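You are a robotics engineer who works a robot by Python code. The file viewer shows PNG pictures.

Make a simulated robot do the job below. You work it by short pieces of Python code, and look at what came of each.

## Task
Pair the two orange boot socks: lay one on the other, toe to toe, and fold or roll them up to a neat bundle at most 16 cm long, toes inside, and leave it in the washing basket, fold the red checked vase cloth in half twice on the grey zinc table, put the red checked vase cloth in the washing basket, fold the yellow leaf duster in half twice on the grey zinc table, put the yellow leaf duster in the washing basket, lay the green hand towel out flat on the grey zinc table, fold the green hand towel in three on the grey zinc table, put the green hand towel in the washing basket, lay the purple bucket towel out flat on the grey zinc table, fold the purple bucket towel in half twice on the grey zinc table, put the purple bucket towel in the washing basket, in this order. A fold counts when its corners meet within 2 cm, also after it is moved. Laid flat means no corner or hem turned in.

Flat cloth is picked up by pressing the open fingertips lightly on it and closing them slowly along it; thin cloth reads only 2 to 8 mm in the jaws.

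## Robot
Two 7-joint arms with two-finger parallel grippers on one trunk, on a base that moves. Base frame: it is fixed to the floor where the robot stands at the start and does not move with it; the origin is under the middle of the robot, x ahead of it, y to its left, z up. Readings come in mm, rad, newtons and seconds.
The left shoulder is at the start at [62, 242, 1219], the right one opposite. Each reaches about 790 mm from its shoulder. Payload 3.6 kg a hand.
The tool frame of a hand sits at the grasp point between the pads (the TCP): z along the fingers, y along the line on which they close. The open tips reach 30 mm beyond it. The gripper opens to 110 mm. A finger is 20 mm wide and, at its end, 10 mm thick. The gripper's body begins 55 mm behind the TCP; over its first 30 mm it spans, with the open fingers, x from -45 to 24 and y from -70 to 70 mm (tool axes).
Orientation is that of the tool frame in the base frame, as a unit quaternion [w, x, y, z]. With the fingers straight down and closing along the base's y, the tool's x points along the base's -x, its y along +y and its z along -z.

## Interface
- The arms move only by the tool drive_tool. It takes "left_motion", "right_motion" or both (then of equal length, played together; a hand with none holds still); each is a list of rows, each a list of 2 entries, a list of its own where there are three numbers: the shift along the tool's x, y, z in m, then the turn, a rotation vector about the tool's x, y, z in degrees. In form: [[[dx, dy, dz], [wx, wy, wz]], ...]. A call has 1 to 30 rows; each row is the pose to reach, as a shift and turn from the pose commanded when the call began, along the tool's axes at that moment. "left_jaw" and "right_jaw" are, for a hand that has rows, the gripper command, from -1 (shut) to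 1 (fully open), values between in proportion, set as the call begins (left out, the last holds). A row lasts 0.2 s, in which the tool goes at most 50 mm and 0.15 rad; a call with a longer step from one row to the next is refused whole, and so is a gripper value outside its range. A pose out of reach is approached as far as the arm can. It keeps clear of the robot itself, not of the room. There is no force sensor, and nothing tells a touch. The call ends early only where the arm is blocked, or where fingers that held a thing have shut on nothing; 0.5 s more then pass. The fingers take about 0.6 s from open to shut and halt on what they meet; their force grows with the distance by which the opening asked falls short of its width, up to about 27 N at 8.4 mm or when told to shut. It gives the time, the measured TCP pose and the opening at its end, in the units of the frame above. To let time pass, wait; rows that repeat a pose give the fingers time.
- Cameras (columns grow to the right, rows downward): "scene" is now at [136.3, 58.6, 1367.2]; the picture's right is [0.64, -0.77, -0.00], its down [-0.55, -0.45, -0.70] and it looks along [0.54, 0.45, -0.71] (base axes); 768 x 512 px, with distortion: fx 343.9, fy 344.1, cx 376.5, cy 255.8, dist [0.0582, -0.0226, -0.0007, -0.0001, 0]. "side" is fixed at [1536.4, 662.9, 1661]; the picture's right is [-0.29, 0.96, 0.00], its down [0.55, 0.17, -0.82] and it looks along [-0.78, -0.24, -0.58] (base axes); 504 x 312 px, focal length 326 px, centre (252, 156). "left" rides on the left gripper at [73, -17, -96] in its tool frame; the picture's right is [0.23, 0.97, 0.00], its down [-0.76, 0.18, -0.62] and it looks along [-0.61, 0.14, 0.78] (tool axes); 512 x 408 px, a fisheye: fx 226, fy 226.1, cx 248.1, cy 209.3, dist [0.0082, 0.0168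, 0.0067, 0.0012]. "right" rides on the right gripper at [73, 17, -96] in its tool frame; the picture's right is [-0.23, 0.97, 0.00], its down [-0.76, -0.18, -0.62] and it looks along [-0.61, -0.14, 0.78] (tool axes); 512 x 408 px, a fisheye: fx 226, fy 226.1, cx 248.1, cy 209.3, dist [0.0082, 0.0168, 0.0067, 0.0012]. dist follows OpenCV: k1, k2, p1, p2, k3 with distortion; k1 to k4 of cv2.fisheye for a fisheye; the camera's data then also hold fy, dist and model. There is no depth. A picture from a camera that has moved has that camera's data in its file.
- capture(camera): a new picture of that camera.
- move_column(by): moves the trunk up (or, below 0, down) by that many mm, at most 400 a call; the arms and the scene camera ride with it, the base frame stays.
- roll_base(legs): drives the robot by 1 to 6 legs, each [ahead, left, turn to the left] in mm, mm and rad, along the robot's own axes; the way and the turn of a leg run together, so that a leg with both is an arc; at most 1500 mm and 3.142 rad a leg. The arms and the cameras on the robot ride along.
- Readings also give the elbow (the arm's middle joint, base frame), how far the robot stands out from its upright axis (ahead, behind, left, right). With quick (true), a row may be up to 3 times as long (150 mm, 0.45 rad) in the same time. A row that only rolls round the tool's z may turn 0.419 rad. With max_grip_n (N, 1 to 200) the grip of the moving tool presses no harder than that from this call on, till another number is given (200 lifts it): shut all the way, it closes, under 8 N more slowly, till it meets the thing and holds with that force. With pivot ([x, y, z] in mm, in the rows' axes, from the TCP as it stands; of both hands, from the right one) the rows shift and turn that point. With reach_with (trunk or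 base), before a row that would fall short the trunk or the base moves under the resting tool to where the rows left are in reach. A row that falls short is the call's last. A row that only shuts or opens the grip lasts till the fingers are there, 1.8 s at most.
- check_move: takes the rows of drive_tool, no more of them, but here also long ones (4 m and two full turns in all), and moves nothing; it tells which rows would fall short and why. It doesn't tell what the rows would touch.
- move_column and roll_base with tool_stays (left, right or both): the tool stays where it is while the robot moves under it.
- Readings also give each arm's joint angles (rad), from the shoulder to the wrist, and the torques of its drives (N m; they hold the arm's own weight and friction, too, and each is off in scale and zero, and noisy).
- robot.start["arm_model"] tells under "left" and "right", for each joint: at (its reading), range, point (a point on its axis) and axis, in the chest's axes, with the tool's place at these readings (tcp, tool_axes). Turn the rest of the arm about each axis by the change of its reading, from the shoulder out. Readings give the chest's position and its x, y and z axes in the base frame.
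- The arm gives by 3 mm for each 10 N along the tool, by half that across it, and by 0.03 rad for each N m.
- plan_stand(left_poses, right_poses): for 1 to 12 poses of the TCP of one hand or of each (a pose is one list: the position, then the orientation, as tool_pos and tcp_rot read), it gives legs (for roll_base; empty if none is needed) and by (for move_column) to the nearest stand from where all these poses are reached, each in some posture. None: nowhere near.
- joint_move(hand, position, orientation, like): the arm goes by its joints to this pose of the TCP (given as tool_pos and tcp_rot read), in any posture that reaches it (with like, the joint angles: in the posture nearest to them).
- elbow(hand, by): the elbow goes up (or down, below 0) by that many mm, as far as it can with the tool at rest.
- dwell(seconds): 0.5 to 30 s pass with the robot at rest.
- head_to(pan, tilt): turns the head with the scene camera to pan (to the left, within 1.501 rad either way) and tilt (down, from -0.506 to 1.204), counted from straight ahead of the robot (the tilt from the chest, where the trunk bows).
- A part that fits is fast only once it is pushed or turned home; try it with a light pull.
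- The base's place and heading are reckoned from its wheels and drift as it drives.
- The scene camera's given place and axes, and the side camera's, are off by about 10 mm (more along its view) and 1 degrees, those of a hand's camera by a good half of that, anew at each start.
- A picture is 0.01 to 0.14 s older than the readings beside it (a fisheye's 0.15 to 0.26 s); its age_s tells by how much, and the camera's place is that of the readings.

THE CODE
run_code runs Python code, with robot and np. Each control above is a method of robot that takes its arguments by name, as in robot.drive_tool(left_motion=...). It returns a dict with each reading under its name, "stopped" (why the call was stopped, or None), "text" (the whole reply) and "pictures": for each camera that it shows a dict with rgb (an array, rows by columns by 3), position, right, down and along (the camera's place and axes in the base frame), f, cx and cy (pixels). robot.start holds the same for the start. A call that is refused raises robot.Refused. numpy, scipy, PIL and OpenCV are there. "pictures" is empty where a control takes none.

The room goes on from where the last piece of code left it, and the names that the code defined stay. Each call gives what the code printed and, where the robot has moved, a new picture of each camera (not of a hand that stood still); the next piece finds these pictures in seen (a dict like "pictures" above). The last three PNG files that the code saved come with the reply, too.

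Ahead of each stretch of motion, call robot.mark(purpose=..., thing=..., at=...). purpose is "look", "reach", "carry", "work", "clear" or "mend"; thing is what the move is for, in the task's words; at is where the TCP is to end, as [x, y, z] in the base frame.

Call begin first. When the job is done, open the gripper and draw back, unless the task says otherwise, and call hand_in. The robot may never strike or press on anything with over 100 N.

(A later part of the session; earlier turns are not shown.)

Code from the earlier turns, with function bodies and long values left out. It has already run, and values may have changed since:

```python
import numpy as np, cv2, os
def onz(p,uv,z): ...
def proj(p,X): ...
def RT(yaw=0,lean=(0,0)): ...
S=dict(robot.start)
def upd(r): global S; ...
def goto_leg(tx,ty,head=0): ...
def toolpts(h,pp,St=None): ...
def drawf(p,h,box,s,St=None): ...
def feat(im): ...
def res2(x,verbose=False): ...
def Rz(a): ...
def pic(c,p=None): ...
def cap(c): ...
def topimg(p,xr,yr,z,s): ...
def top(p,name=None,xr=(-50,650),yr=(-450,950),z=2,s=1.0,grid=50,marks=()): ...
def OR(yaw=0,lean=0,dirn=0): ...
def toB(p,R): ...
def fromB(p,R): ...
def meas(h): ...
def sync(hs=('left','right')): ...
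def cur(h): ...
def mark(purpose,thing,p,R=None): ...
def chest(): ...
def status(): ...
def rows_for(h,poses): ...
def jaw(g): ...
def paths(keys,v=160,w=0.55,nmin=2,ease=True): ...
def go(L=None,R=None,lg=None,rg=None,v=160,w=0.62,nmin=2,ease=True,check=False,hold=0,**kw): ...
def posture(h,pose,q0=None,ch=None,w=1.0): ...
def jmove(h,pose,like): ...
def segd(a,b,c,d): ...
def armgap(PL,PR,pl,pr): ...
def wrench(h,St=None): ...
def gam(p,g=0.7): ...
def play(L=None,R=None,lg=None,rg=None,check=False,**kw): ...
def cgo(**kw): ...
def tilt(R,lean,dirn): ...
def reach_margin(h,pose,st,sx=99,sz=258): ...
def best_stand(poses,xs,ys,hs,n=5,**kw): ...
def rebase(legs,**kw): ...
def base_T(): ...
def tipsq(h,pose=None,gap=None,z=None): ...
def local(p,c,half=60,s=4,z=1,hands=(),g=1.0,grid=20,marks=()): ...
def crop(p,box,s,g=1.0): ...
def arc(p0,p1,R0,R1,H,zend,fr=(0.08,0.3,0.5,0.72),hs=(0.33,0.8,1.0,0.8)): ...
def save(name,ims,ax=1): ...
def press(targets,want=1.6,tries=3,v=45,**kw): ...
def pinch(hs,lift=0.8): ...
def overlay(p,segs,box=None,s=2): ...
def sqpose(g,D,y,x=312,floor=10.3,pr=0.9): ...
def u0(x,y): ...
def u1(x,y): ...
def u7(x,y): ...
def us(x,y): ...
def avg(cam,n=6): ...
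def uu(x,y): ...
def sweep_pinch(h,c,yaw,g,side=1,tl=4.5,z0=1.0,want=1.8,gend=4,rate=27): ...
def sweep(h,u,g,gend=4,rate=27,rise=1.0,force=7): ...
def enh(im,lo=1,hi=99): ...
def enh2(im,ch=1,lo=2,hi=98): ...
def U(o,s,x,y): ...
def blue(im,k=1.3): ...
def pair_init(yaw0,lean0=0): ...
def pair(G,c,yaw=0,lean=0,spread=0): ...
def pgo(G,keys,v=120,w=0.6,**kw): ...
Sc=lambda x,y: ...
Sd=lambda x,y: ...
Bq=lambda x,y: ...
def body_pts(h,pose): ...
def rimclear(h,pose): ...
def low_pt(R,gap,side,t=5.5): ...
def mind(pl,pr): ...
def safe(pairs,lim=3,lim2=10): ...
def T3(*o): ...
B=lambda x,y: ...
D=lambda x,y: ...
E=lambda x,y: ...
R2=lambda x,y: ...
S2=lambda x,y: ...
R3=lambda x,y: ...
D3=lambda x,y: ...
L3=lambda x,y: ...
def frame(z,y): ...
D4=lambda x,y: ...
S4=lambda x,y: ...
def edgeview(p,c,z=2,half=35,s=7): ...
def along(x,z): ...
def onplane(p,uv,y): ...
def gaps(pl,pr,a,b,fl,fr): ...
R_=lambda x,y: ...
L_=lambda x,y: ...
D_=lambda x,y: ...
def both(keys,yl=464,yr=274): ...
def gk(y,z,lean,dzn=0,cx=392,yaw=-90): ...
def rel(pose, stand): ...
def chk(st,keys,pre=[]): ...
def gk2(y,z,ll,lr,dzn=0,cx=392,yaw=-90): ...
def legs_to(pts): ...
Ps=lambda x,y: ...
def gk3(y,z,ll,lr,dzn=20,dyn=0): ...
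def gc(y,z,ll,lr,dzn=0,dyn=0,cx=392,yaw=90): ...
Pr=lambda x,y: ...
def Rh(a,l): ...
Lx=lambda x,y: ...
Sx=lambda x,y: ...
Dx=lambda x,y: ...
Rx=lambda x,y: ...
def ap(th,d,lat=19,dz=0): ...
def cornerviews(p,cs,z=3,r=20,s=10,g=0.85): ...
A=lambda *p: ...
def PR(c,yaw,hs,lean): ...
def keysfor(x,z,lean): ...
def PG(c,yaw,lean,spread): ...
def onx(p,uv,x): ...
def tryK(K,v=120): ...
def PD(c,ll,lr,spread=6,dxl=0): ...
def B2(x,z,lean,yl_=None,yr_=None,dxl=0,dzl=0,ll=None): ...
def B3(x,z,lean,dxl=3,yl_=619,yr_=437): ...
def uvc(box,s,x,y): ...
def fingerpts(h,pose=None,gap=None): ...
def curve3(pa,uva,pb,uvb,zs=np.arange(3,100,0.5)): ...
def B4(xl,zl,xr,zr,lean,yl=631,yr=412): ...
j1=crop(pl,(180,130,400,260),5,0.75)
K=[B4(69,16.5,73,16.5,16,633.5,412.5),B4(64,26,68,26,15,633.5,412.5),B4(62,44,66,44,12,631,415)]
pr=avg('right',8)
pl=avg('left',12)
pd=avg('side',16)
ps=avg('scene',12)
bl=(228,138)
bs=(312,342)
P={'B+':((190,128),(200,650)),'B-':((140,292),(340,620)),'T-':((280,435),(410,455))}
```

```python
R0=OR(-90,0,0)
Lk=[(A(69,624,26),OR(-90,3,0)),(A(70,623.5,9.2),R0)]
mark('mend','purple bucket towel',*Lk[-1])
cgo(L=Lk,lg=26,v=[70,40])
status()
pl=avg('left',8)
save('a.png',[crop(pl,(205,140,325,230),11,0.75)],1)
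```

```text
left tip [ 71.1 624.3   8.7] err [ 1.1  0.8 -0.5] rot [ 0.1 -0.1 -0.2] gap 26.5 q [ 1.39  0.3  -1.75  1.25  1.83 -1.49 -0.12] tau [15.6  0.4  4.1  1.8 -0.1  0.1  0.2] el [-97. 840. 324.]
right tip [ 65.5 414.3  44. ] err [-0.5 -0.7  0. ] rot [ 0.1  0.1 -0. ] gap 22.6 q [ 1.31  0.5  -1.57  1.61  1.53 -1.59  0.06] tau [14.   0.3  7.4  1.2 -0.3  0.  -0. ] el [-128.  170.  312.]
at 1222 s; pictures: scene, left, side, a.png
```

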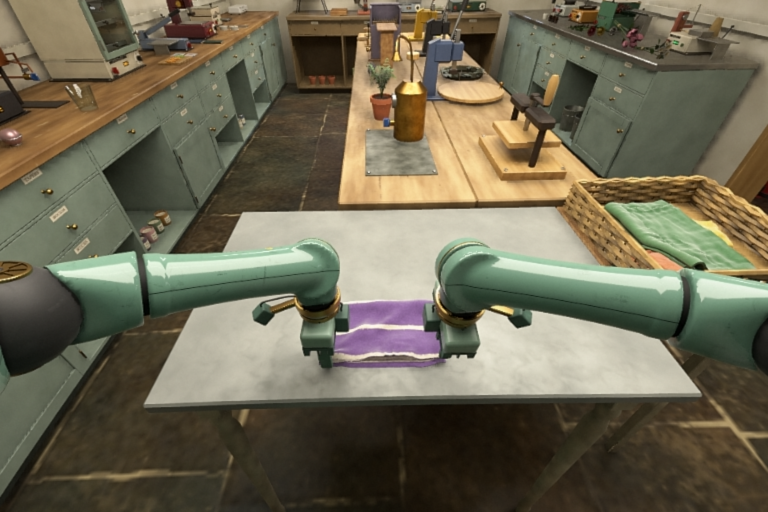

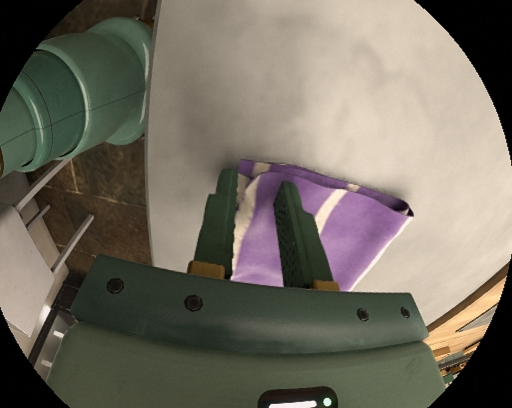

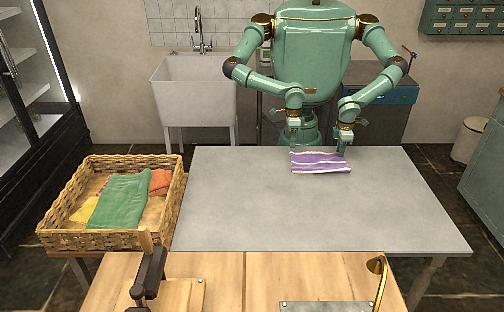

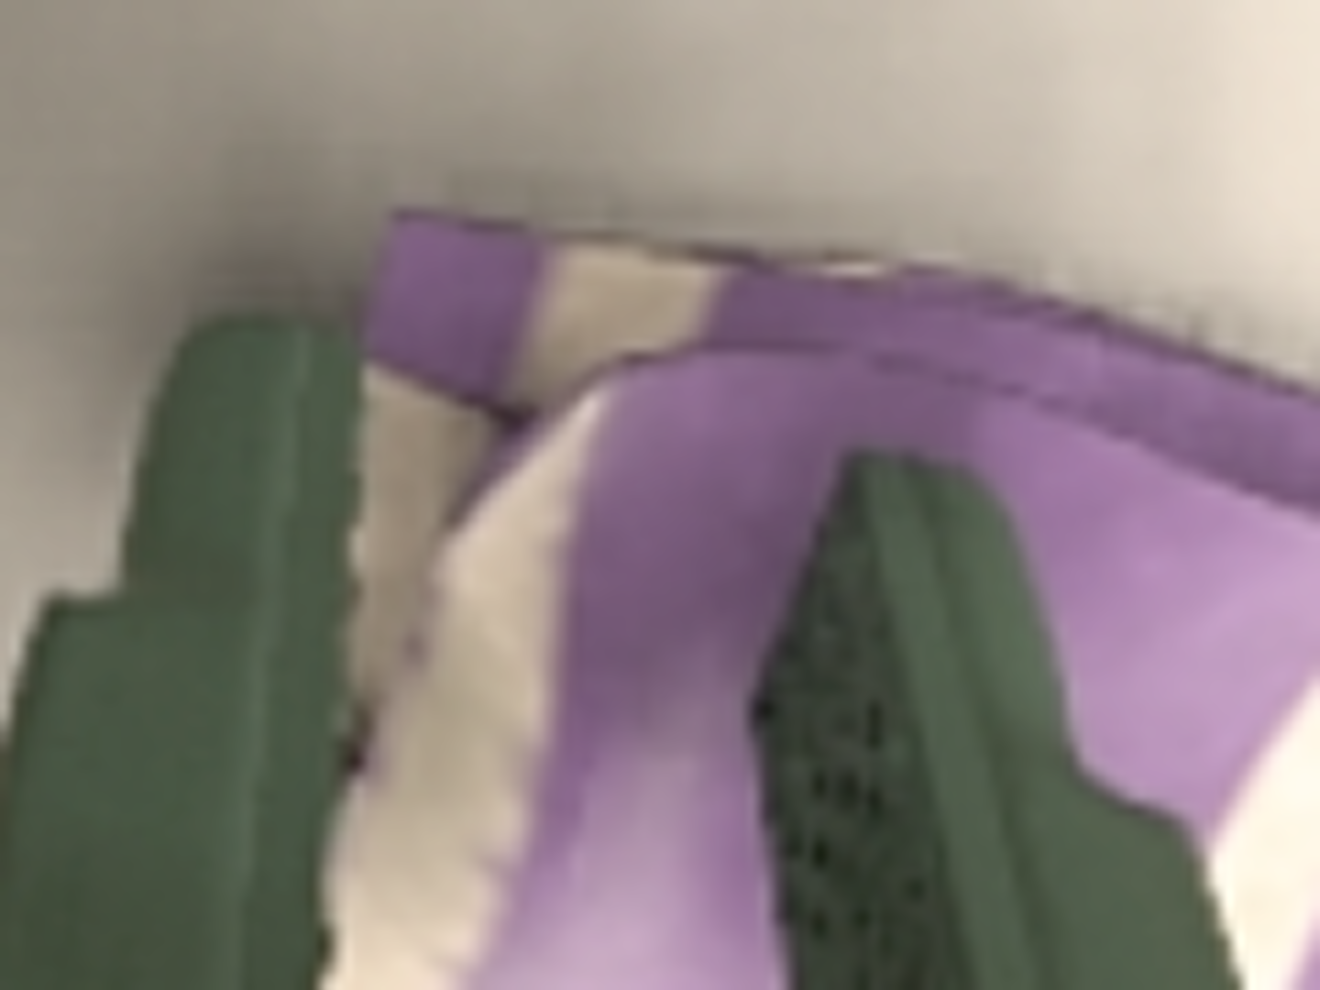

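```python
R0=OR(-90,-4,0)
play(L=[(A(70,623.5,10.2),R0)])
play(L=[(A(72.5,623.5,10.3),R0),(A(75,623.5,10.5),R0),(A(77,623.5,10.8),R0)],lg=0,max_grip_n=7)
print(S['left_finger_gap'])
play(L=[(A(77,623.5,11.3),R0)],lg=0,max_grip_n=22)
print(S['left_finger_gap'])
go(L=[(A(78,625,22),OR(-90,8,0))],v=40)
status()
pl=avg('left',8); ps=avg('scene',8)
save('a.png',[crop(pl,(190,125,330,230),9,0.75)],1)
save('b.png',[crop(ps,(305,285,460,380),8,0.9)],1)
```

```text
2.6
2.1
left tip [ 79.2 625.2  21.8] err [ 1.2  0.2 -0.2] rot [ 0.1  0.1 -0.2] gap 2.1 q [ 1.44  0.35 -1.8   1.4   1.68 -1.4  -0.01] tau [15.1  0.3  4.4  1.2 -0.1  0.1  0. ] el [-97. 855. 338.]
right tip [ 65.5 414.2  44. ] err [-0.5 -0.8  0. ] rot [ 0.1  0.1 -0. ] gap 22.6 q [ 1.31  0.5  -1.57  1.61  1.54 -1.59  0.07] tau [14.4  0.3  7.3  1.1 -0.4  0.  -0. ] el [-127.  169.  312.]
at 1226 s; pictures: scene, left, side, a.png, b.png
```

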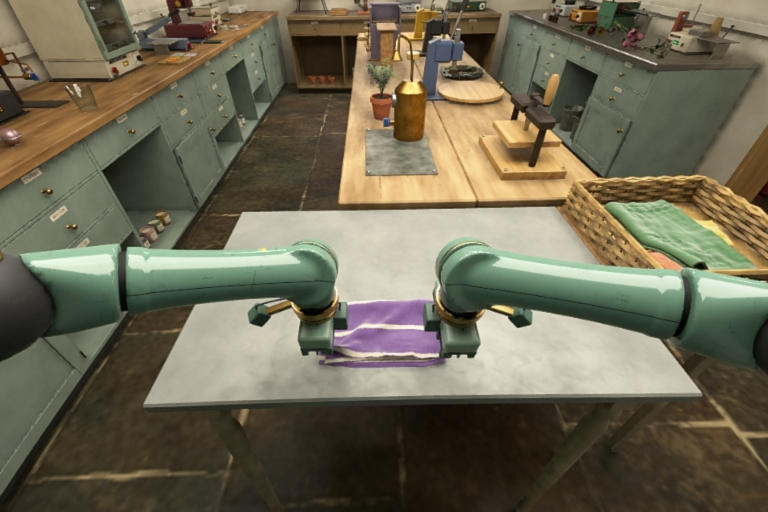

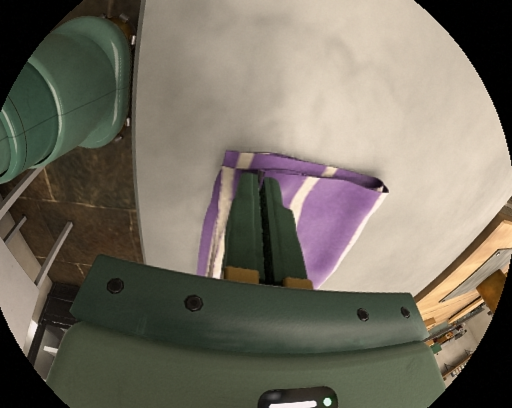

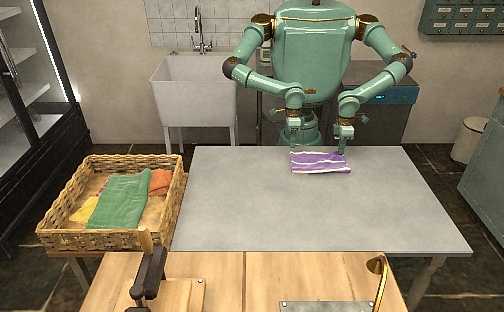

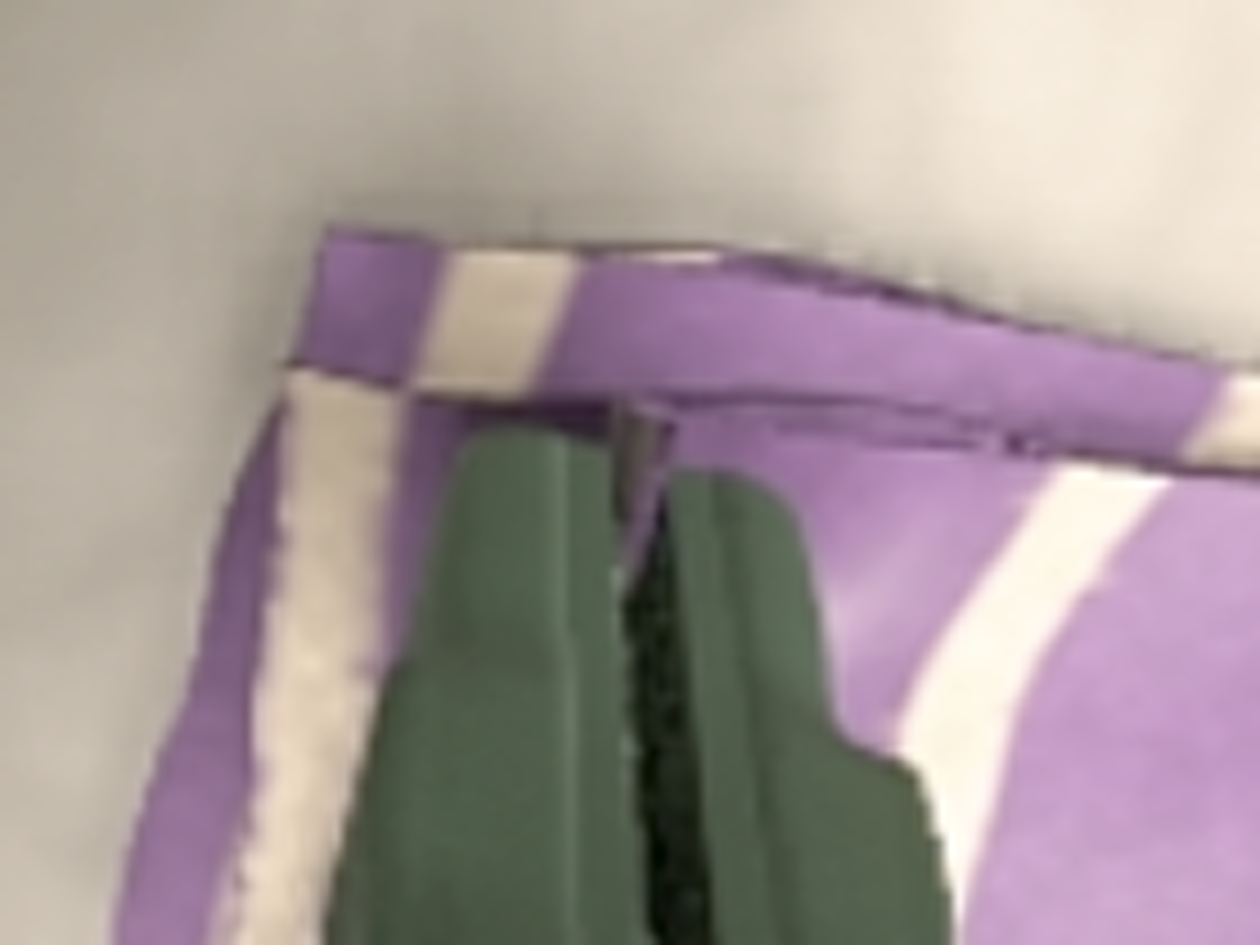

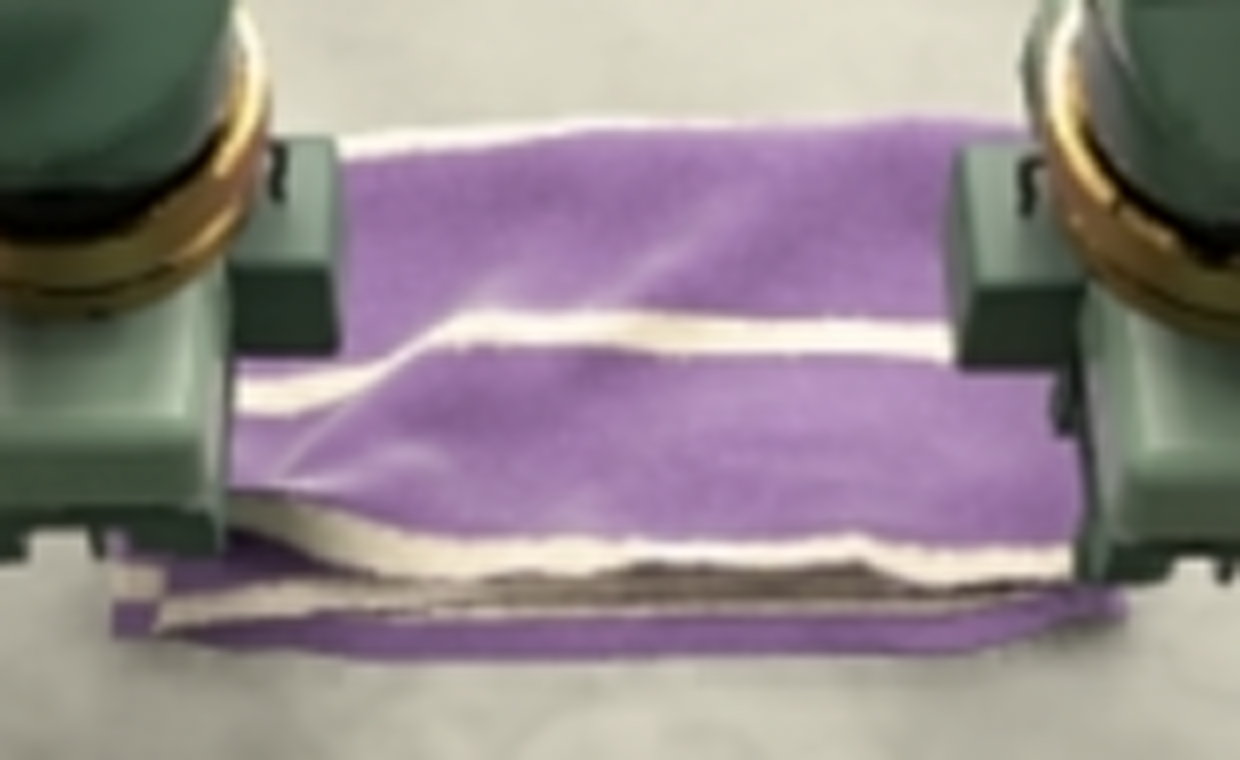

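```python
R1=OR(-90,10,0)
go(L=[(A(76,632,19),R1),(A(73.5,632.5,13.5),R1)],v=25)
Lk=[(A(72,632.5,15.5),R1),(A(68,632.5,26),R1),(A(68,626,44),R1)]
mark('clear','purple bucket towel',*Lk[-1])
go(L=Lk,lg=20,v=[6,35,60])
status()
pl2=pl; pl=avg('left',12); pd=avg('side',16); ps=avg('scene',12)
save('a.png',[crop(pl,(218,128,288,198),12,0.8),crop(ps,(312,342,342,372),28,0.8)],1)
save('b.png',[crop(ps,(305,285,460,380),8,0.9)],1)
```

```text
left tip [ 69.1 626.4  43.7] err [ 1.1  0.4 -0.3] rot [ 0.1  0.1 -0.1] gap 20.0 q [ 1.48  0.39 -1.81  1.53  1.66 -1.43  0.09] tau [14.7 -0.   4.7  1.1 -0.1 -0.1  0.1] el [-98. 869. 352.]
right tip [ 65.4 414.2  43.9] err [-0.6 -0.8 -0.1] rot [ 0.1  0.1 -0. ] gap 22.6 q [ 1.31  0.5  -1.57  1.61  1.54 -1.59  0.07] tau [14.6  0.2  7.3  1.4 -0.3 -0.  -0. ] el [-127.  169.  312.]
at 1229 s; pictures: scene, left, side, a.png, b.png
```

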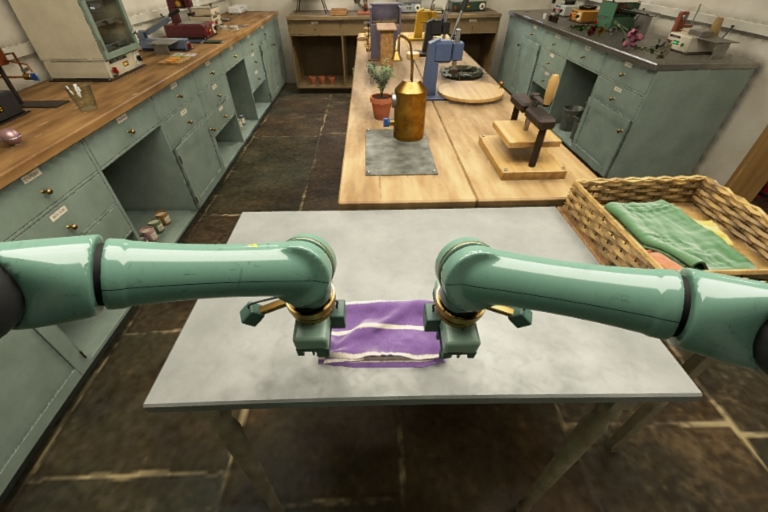

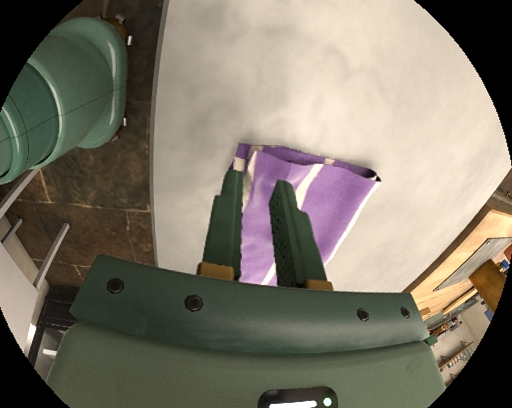

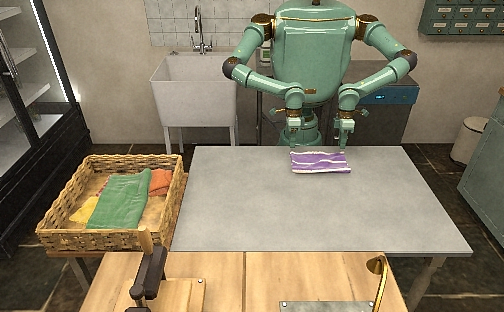

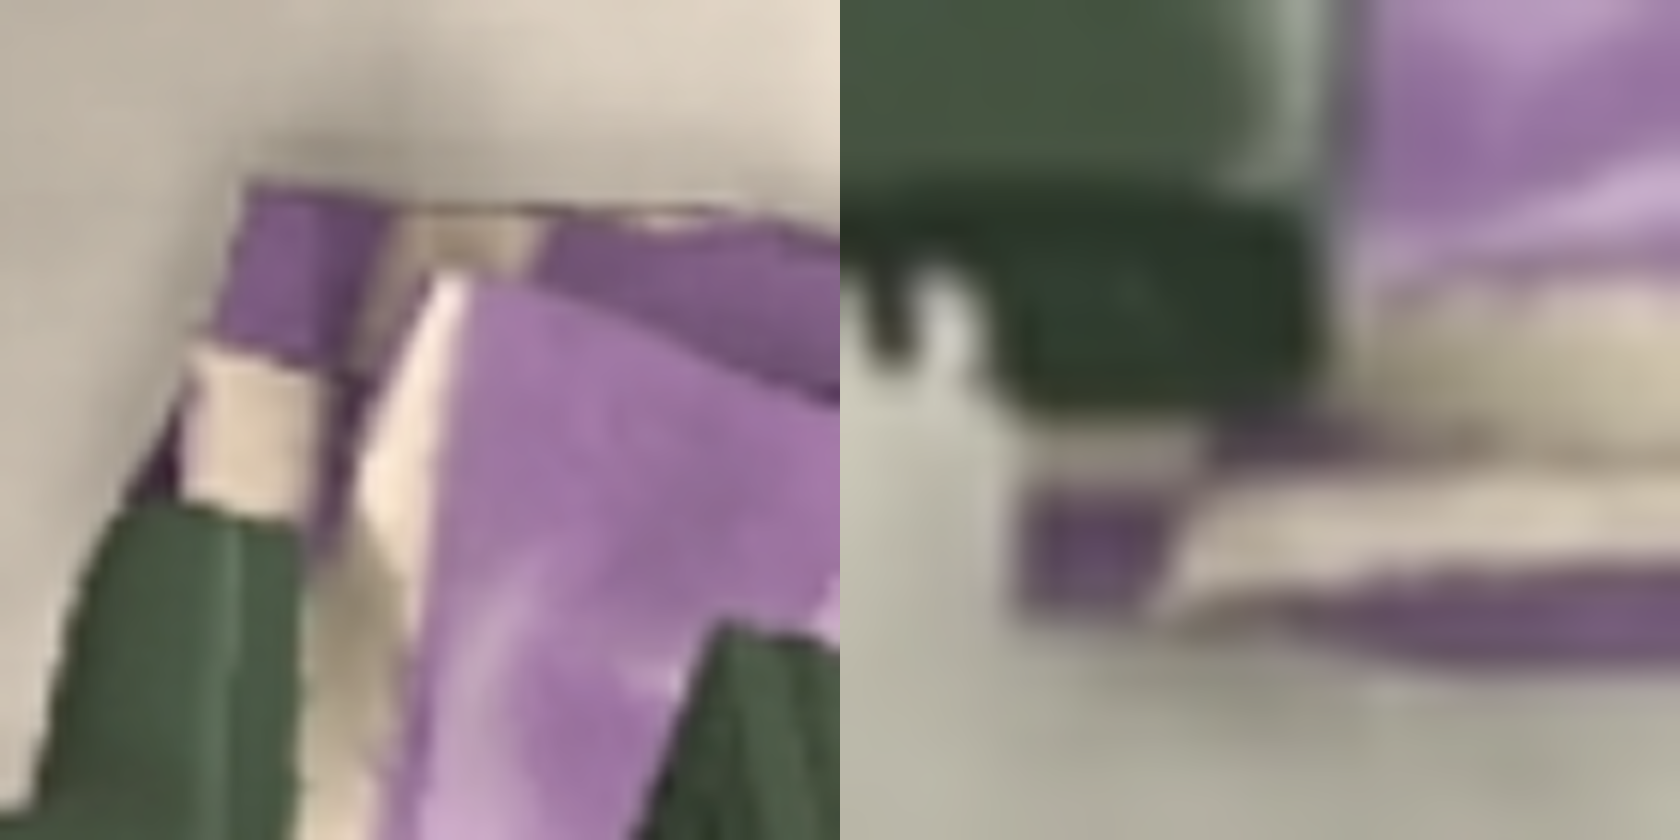

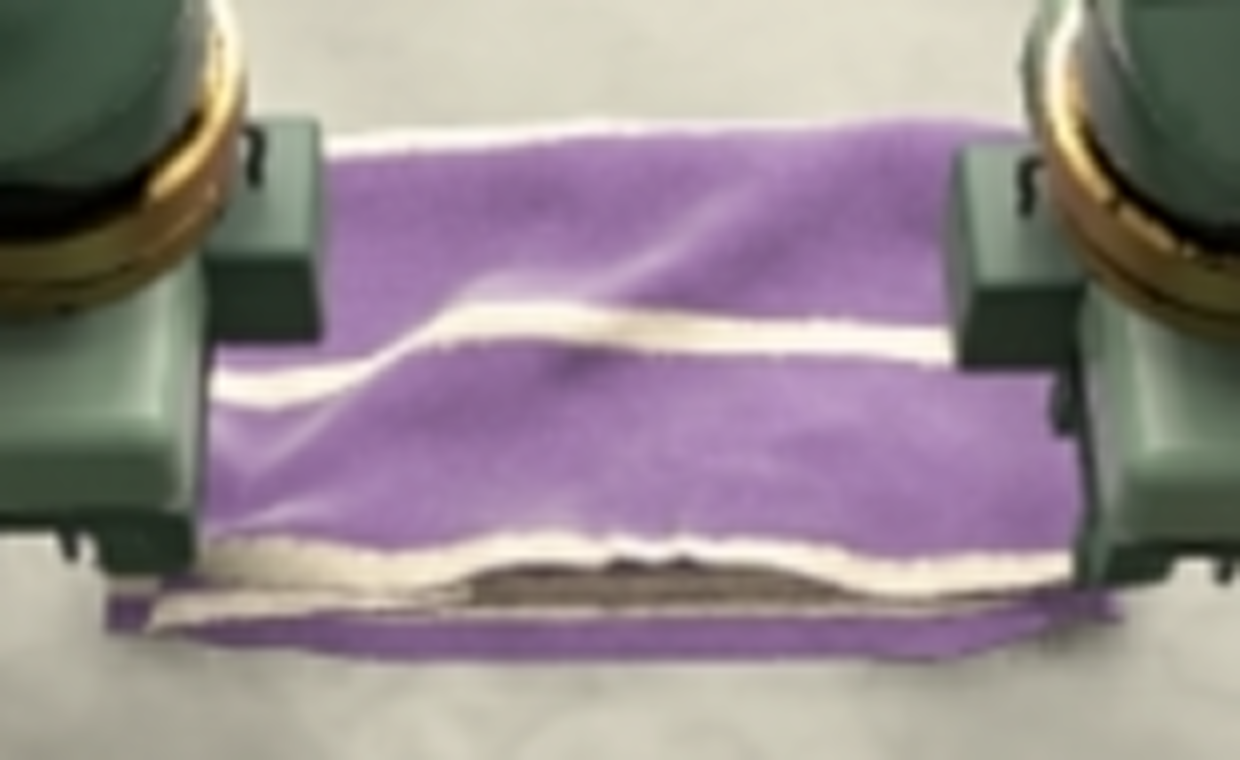

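```python
bl=(218,128)
for n,q in {'B+':(245,182),'B-':(195,345),'Ta':(440,272),'Ta inner':(472,277),'Tb':(360,480),'T+stripe0':(605,215),'T+stripe1':(735,205)}.items():
    print(n,[onz(pl,[uvc(bl,12,*q)],z)[0].round(1).tolist() for z in (3,7,11,15,20)])
im=crop(pd,(325,138,360,178),22,1.2)
for z in (8,14,20):
    for q,c in (((440,272),(255,0,0)),((360,480),(0,0,255))):
        u=proj(pd,onz(pl,[uvc(bl,12,*q)],z))[0]; cv2.drawMarker(im,(int((u[0]+.5-325)*22),int((u[1]+.5-138)*22)),c,cv2.MARKER_CROSS,12,1)
u=proj(pd,onz(pl,[uvc(bl,12,245,182)],5))[0]; cv2.drawMarker(im,(int((u[0]+.5-325)*22),int((u[1]+.5-138)*22)),(0,160,0),cv2.MARKER_CROSS,12,1)
pr=avg('right',8)
save('a.png',[im,crop(pl,(218,128,288,198),12,1.5)],1)
```

```text
B+ [[62.0, 637.4, 3.0], [61.1, 639.0, 7.0], [60.3, 640.6, 11.0], [59.4, 642.2, 15.0], [58.3, 644.2, 20.0]]
B- [[61.3, 625.8, 3.0], [60.4, 627.7, 7.0], [59.6, 629.6, 11.0], [58.7, 631.5, 15.0], [57.7, 633.9, 20.0]]
Ta [[75.6, 633.3, 3.0], [74.4, 635.0, 7.0], [73.2, 636.7, 11.0], [72.0, 638.4, 15.0], [70.4, 640.6, 20.0]]
Ta inner [[77.8, 633.3, 3.0], [76.5, 635.0, 7.0], [75.2, 636.7, 11.0], [73.9, 638.4, 15.0], [72.3, 640.6, 20.0]]
Tb [[74.1, 617.6, 3.0], [72.9, 619.7, 7.0], [71.8, 621.8, 11.0], [70.6, 624.0, 15.0], [69.1, 626.6, 20.0]]
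T+stripe0 [[85.1, 639.0, 3.0], [83.7, 640.6, 7.0], [82.2, 642.2, 11.0], [80.7, 643.7, 15.0], [78.9, 645.7, 20.0]]
T+stripe1 [[93.4, 641.3, 3.0], [91.7, 642.8, 7.0], [90.0, 644.3, 11.0], [88.4, 645.8, 15.0], [86.3, 647.7, 20.0]]
at 1229 s; pictures: a.png
```

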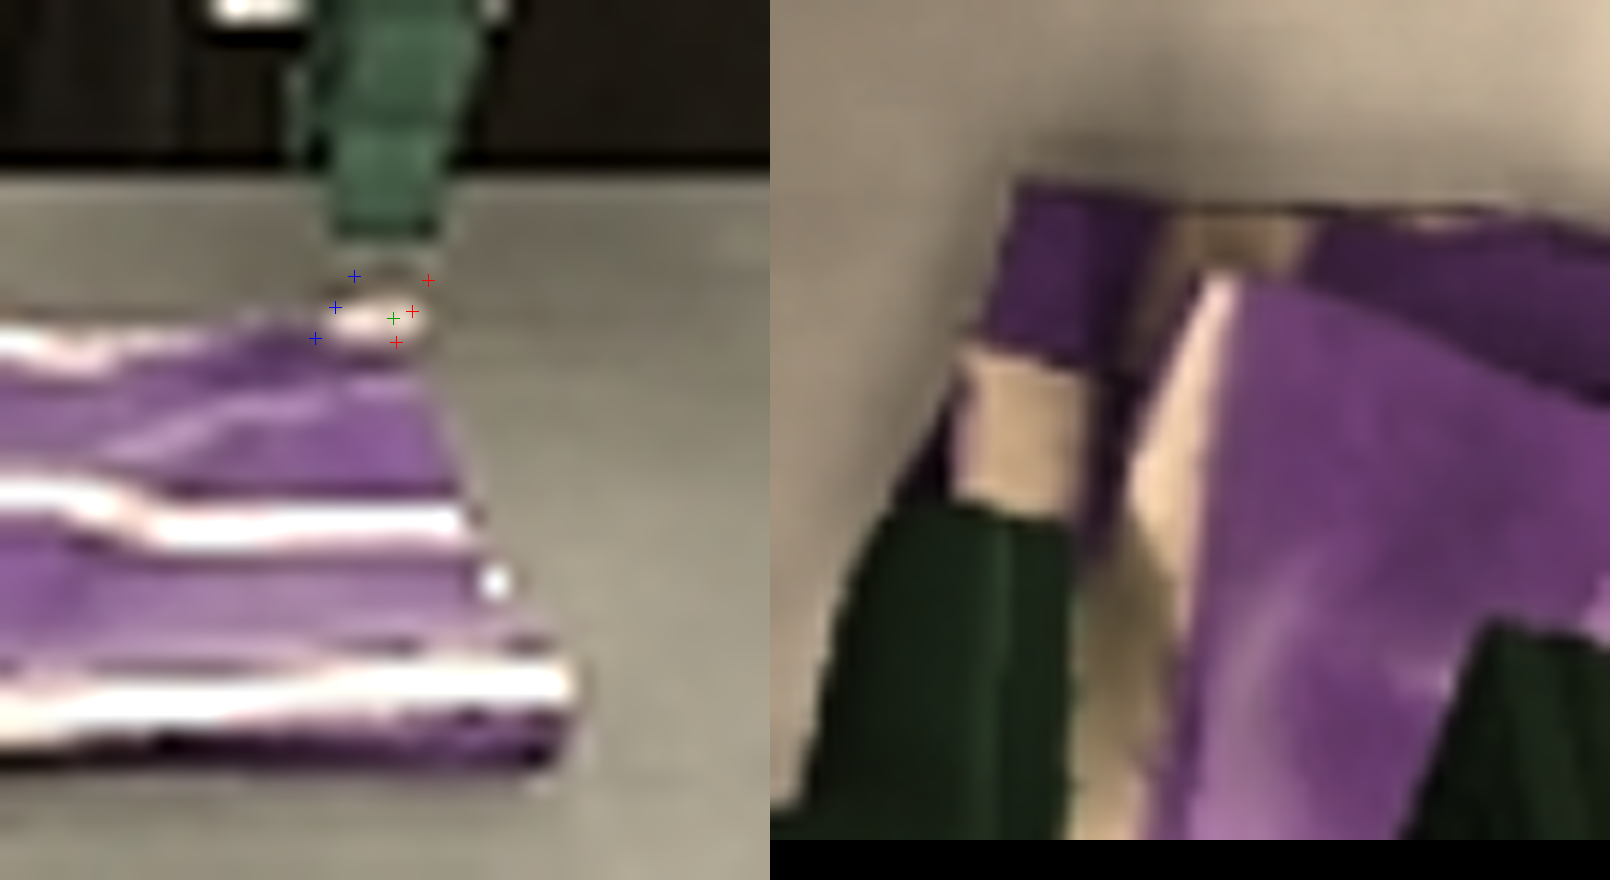

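```python
pl=avg('left',16)
save('a.png',[top(gam(pl2,0.8),xr=(45,115),yr=(605,655),z=4,s=14,grid=10),top(gam(pl,0.8),xr=(45,115),yr=(605,655),z=4,s=14,grid=10)],1)
```

```text
at 1229 s; pictures: a.png
```

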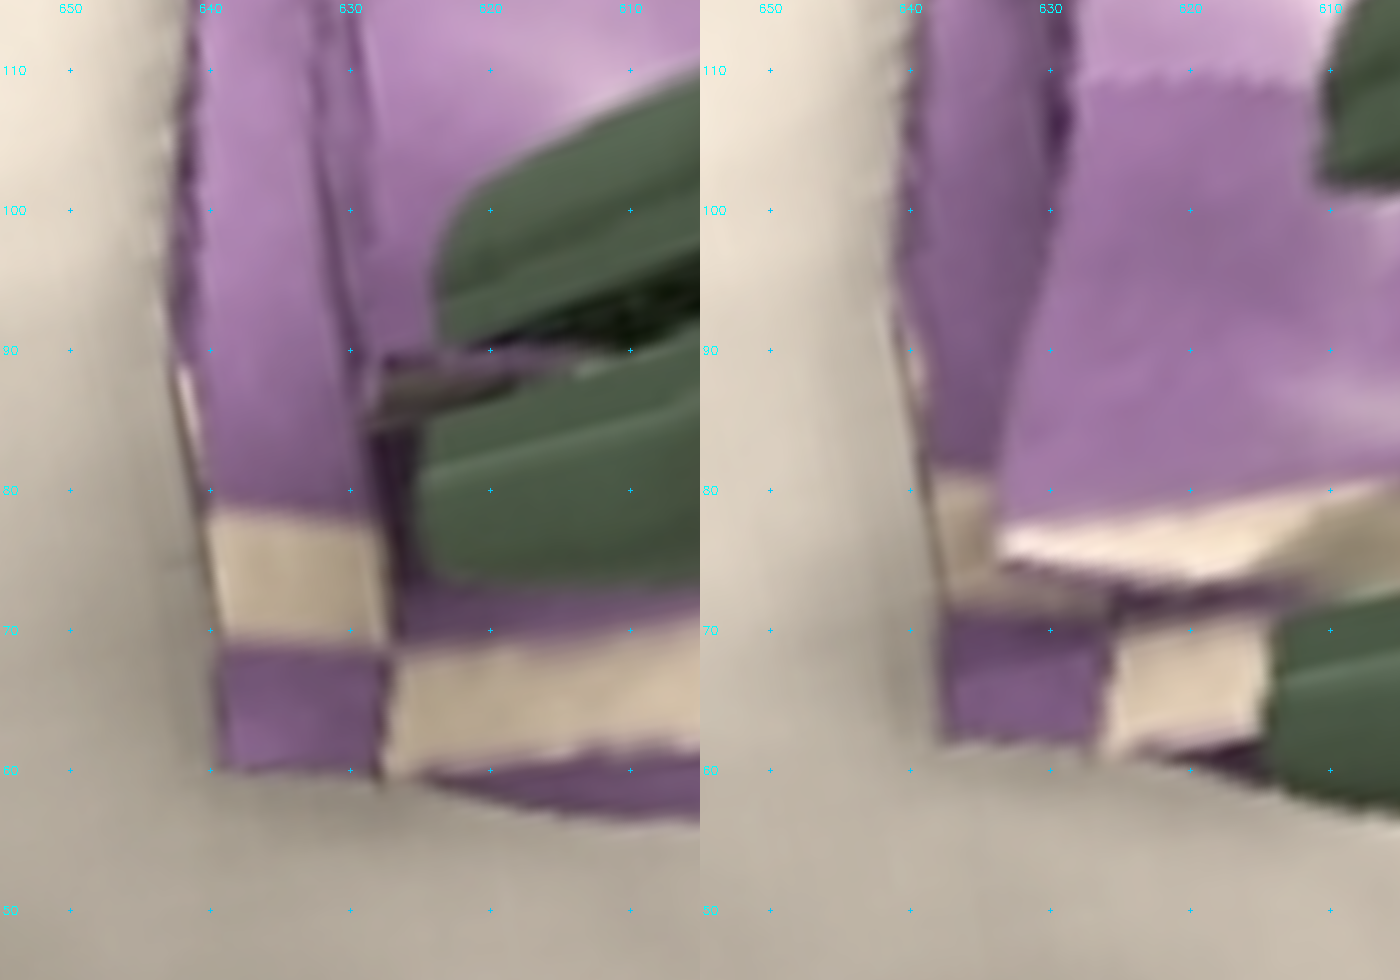

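```python
RL=OR(-90,4,0); RR=OR(90,4,0)
mark('reach','purple bucket towel',A(100,618,5),RL)
cgo(L=[(A(90,621,36),OR(-90,7,0)),(A(100,618,18),RL)],R=[(A(86,423,36),OR(90,7,0)),(A(95,428,18),RR)],lg=0,rg=0,v=90,max_grip_n=22)
press({'left':([100,618],4.6,RL),'right':([95,428],4.6,RR)},want=1.2,v=35)
status()
pl=avg('left',8); ps=avg('scene',8)
save('a.png',[top(gam(pl,0.8),xr=(45,115),yr=(605,655),z=4,s=12,grid=10)],1)
save('b.png',[top(ps,xr=(-20,230),yr=(380,660),z=4,s=3.5,grid=10)],1)
```

```text
z {'left': 4.6, 'right': 4.6} give {'left': 1.8, 'right': 1.6}
left tip [100.7 617.2   6.4] err [ 0.7 -0.8  1.8] rot [-0.3 -0.4 -0.1] gap 0.0 q [ 1.39  0.25 -1.75  1.15  1.77 -1.42 -0.18] tau [13.1  0.5  3.2  1.5 -0.1  0.2  0.2] el [-95. 825. 323.]
right tip [ 94.6 428.    6.2] err [-0.4  0.   1.6] rot [-0.3 -0.1 -0.1] gap 0.0 q [ 1.27  0.31 -1.54  1.21  1.66 -1.58 -0.18] tau [15.  -0.3  5.9  1.5 -0.2  0.1  0. ] el [-114.  225.  295.]
at 1231 s; pictures: scene, right, left, side, a.png, b.png
```

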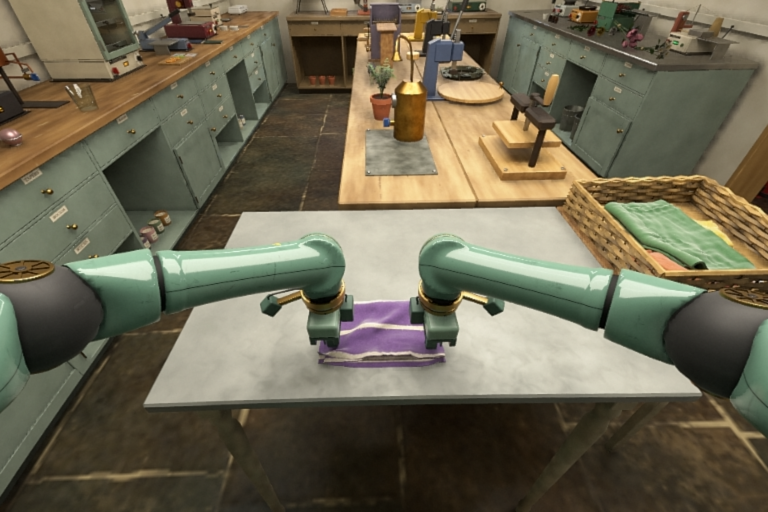

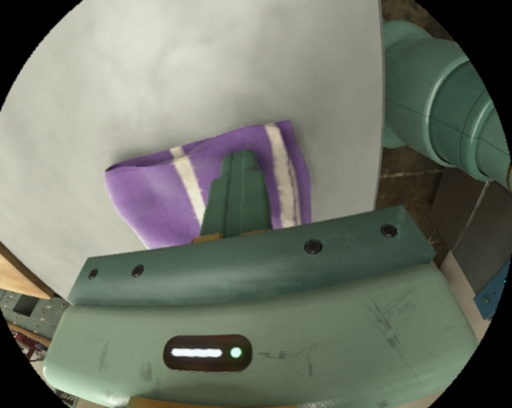

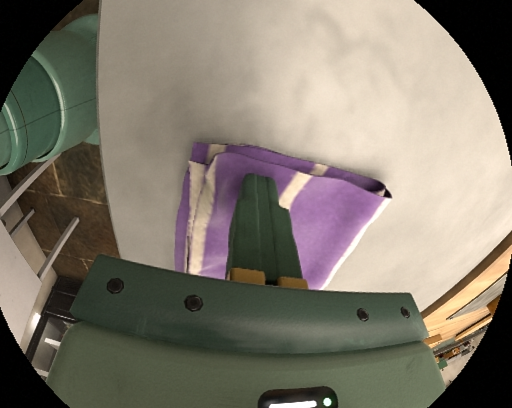

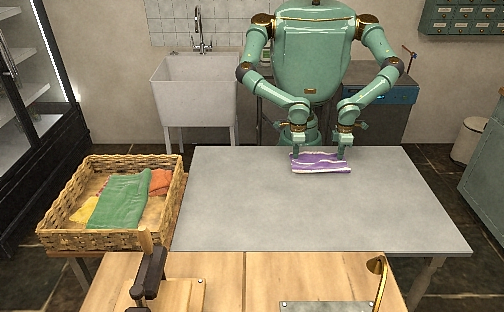

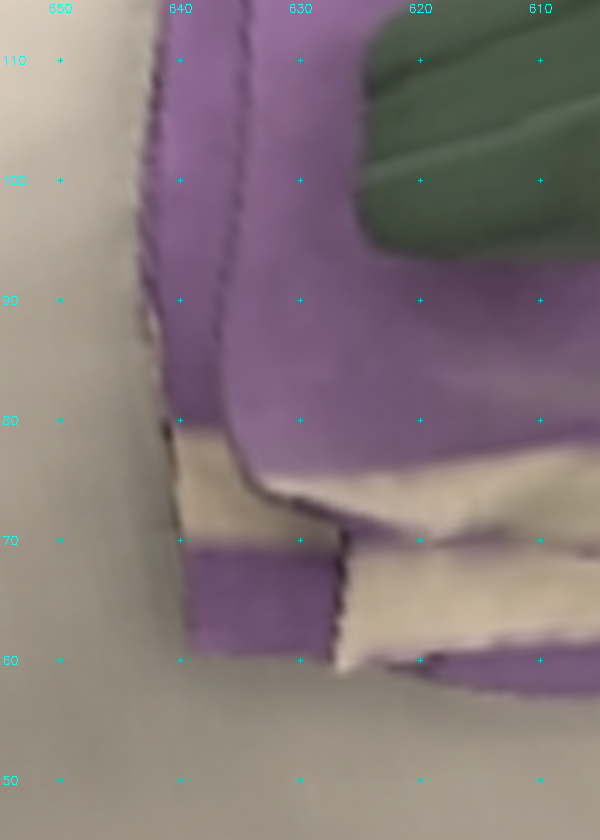

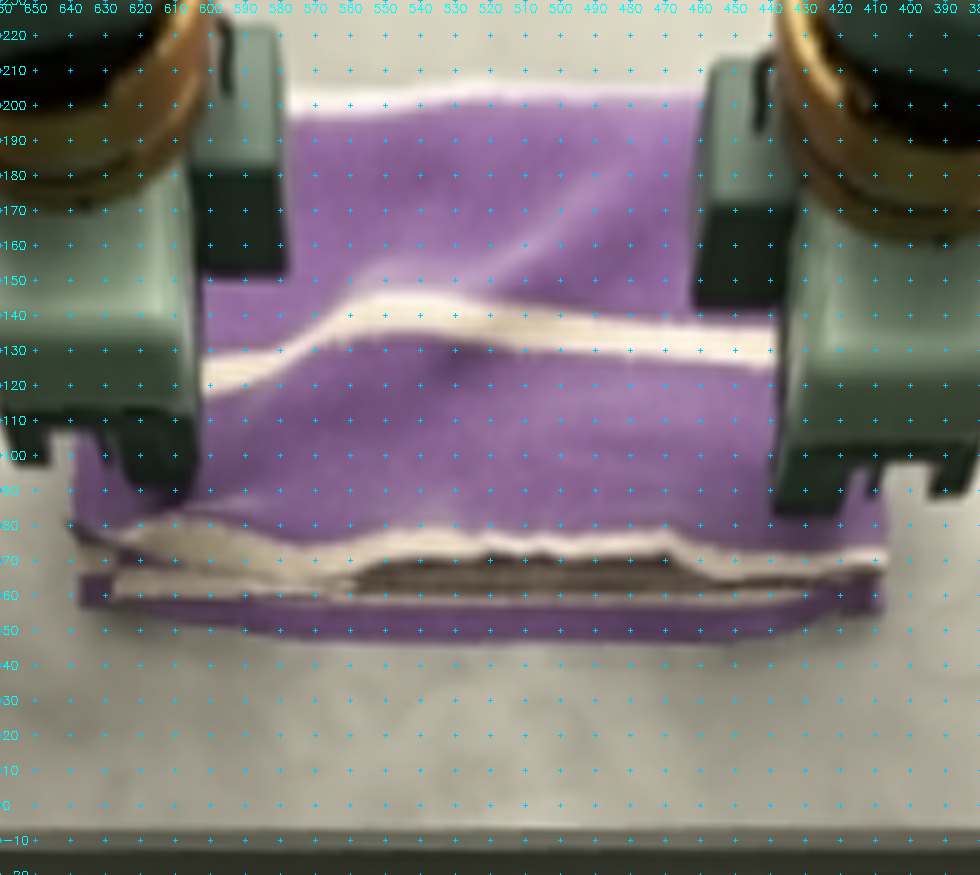

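```python
pl=avg('left',16); ps=avg('scene',24); pd=avg('side',16)
save('a.png',[crop(pl,(180,135,240,195),14,0.7),crop(ps,(314,342,344,372),28,0.65)],1)
print(pl['position'])
```

```text
[ 71.52876031 691.25382042 122.54472953]
at 1231 s; pictures: a.png
```

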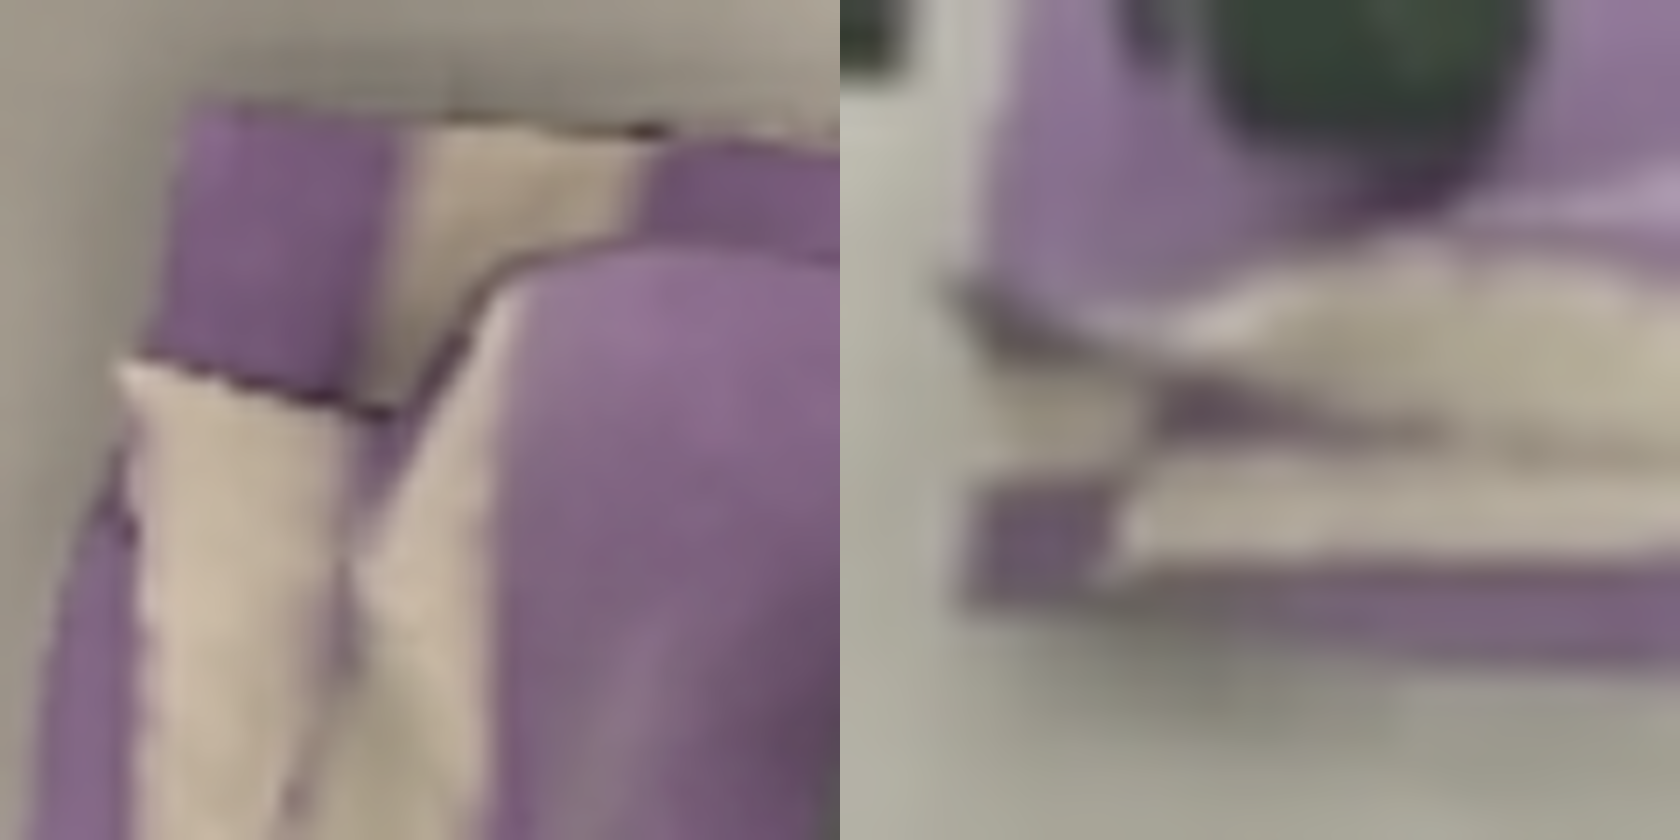

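```python
bl=(180,135); bs=(314,342)
P={'B+':((190,100),(115,610)),'B-':((112,365),(250,585)),'T-':((490,290),(100,275))}
# correct the scene camera's pixel bias with B+ at z=4.5
Xb=onz(pl,[uvc(bl,14,*P['B+'][0])],4.5); bias=np.array(uvc(bs,28,*P['B+'][1]))-proj(ps,Xb)[0]; print(bias)
for k,(a,c) in P.items():
    print(k,T3((pl,uvc(bl,14,*a)),(ps,tuple(np.array(uvc(bs,28,*c))-bias))))
```

```text
[0.80760702 2.17072277]
B+ (array([ 60.7, 639.5,   4.5]), array([0., 0.]))
B- (array([ 59.2, 630. ,   9.6]), array([0.2, 0.2]))
T- (array([ 74. , 640.6,  20.8]), array([0.6, 0.6]))
at 1231 s; pictures: none, as the robot has not moved
```

```python
R0=OR(-90,0,0)
Lk=[(A(99,620,15),RL),(A(90,633,17),OR(-90,2,0)),(A(80,636,12.5),R0),(A(72,636,9.5),R0),(A(70.5,636,4.2),R0)]
mark('mend','purple bucket towel',*Lk[-1])
cgo(L=Lk,v=[40,50,35,25,18],hold=2)
print(meas('left')[0].round(1))
Lk=[(A(70.5,636,14),R0),(A(84,628,28),OR(-90,2,0)),(A(100,620,22),RL)]
cgo(L=Lk,v=[40,70,70])
status()
pl=avg('left',16); ps=avg('scene',24)
save('a.png',[crop(pl,(180,130,240,190),14,0.7),crop(ps,(314,342,344,372),28,0.65)],1)
save('b.png',[top(gam(pl,0.8),xr=(45,115),yr=(605,655),z=4,s=12,grid=10)],1)
```

```text
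[ 71.3 635.1   6.1]
left tip [100.2 618.9  21.3] err [ 0.2 -1.1 -0.7] rot [-0.3 -0.1 -0.1] gap 0.0 q [ 1.42  0.26 -1.76  1.19  1.8  -1.44 -0.17] tau [16.   0.7  4.   1.6 -0.   0.   0.2] el [-93. 830. 334.]
right tip [ 94.9 428.1   5.9] err [-0.1  0.1  1.3] rot [-0.3 -0.1 -0.1] gap 0.0 q [ 1.26  0.31 -1.54  1.2   1.66 -1.57 -0.18] tau [14.7 -0.   5.9  1.3 -0.2  0.1 -0. ] el [-115.  225.  296.]
at 1235 s; pictures: scene, left, side, a.png, b.png
```

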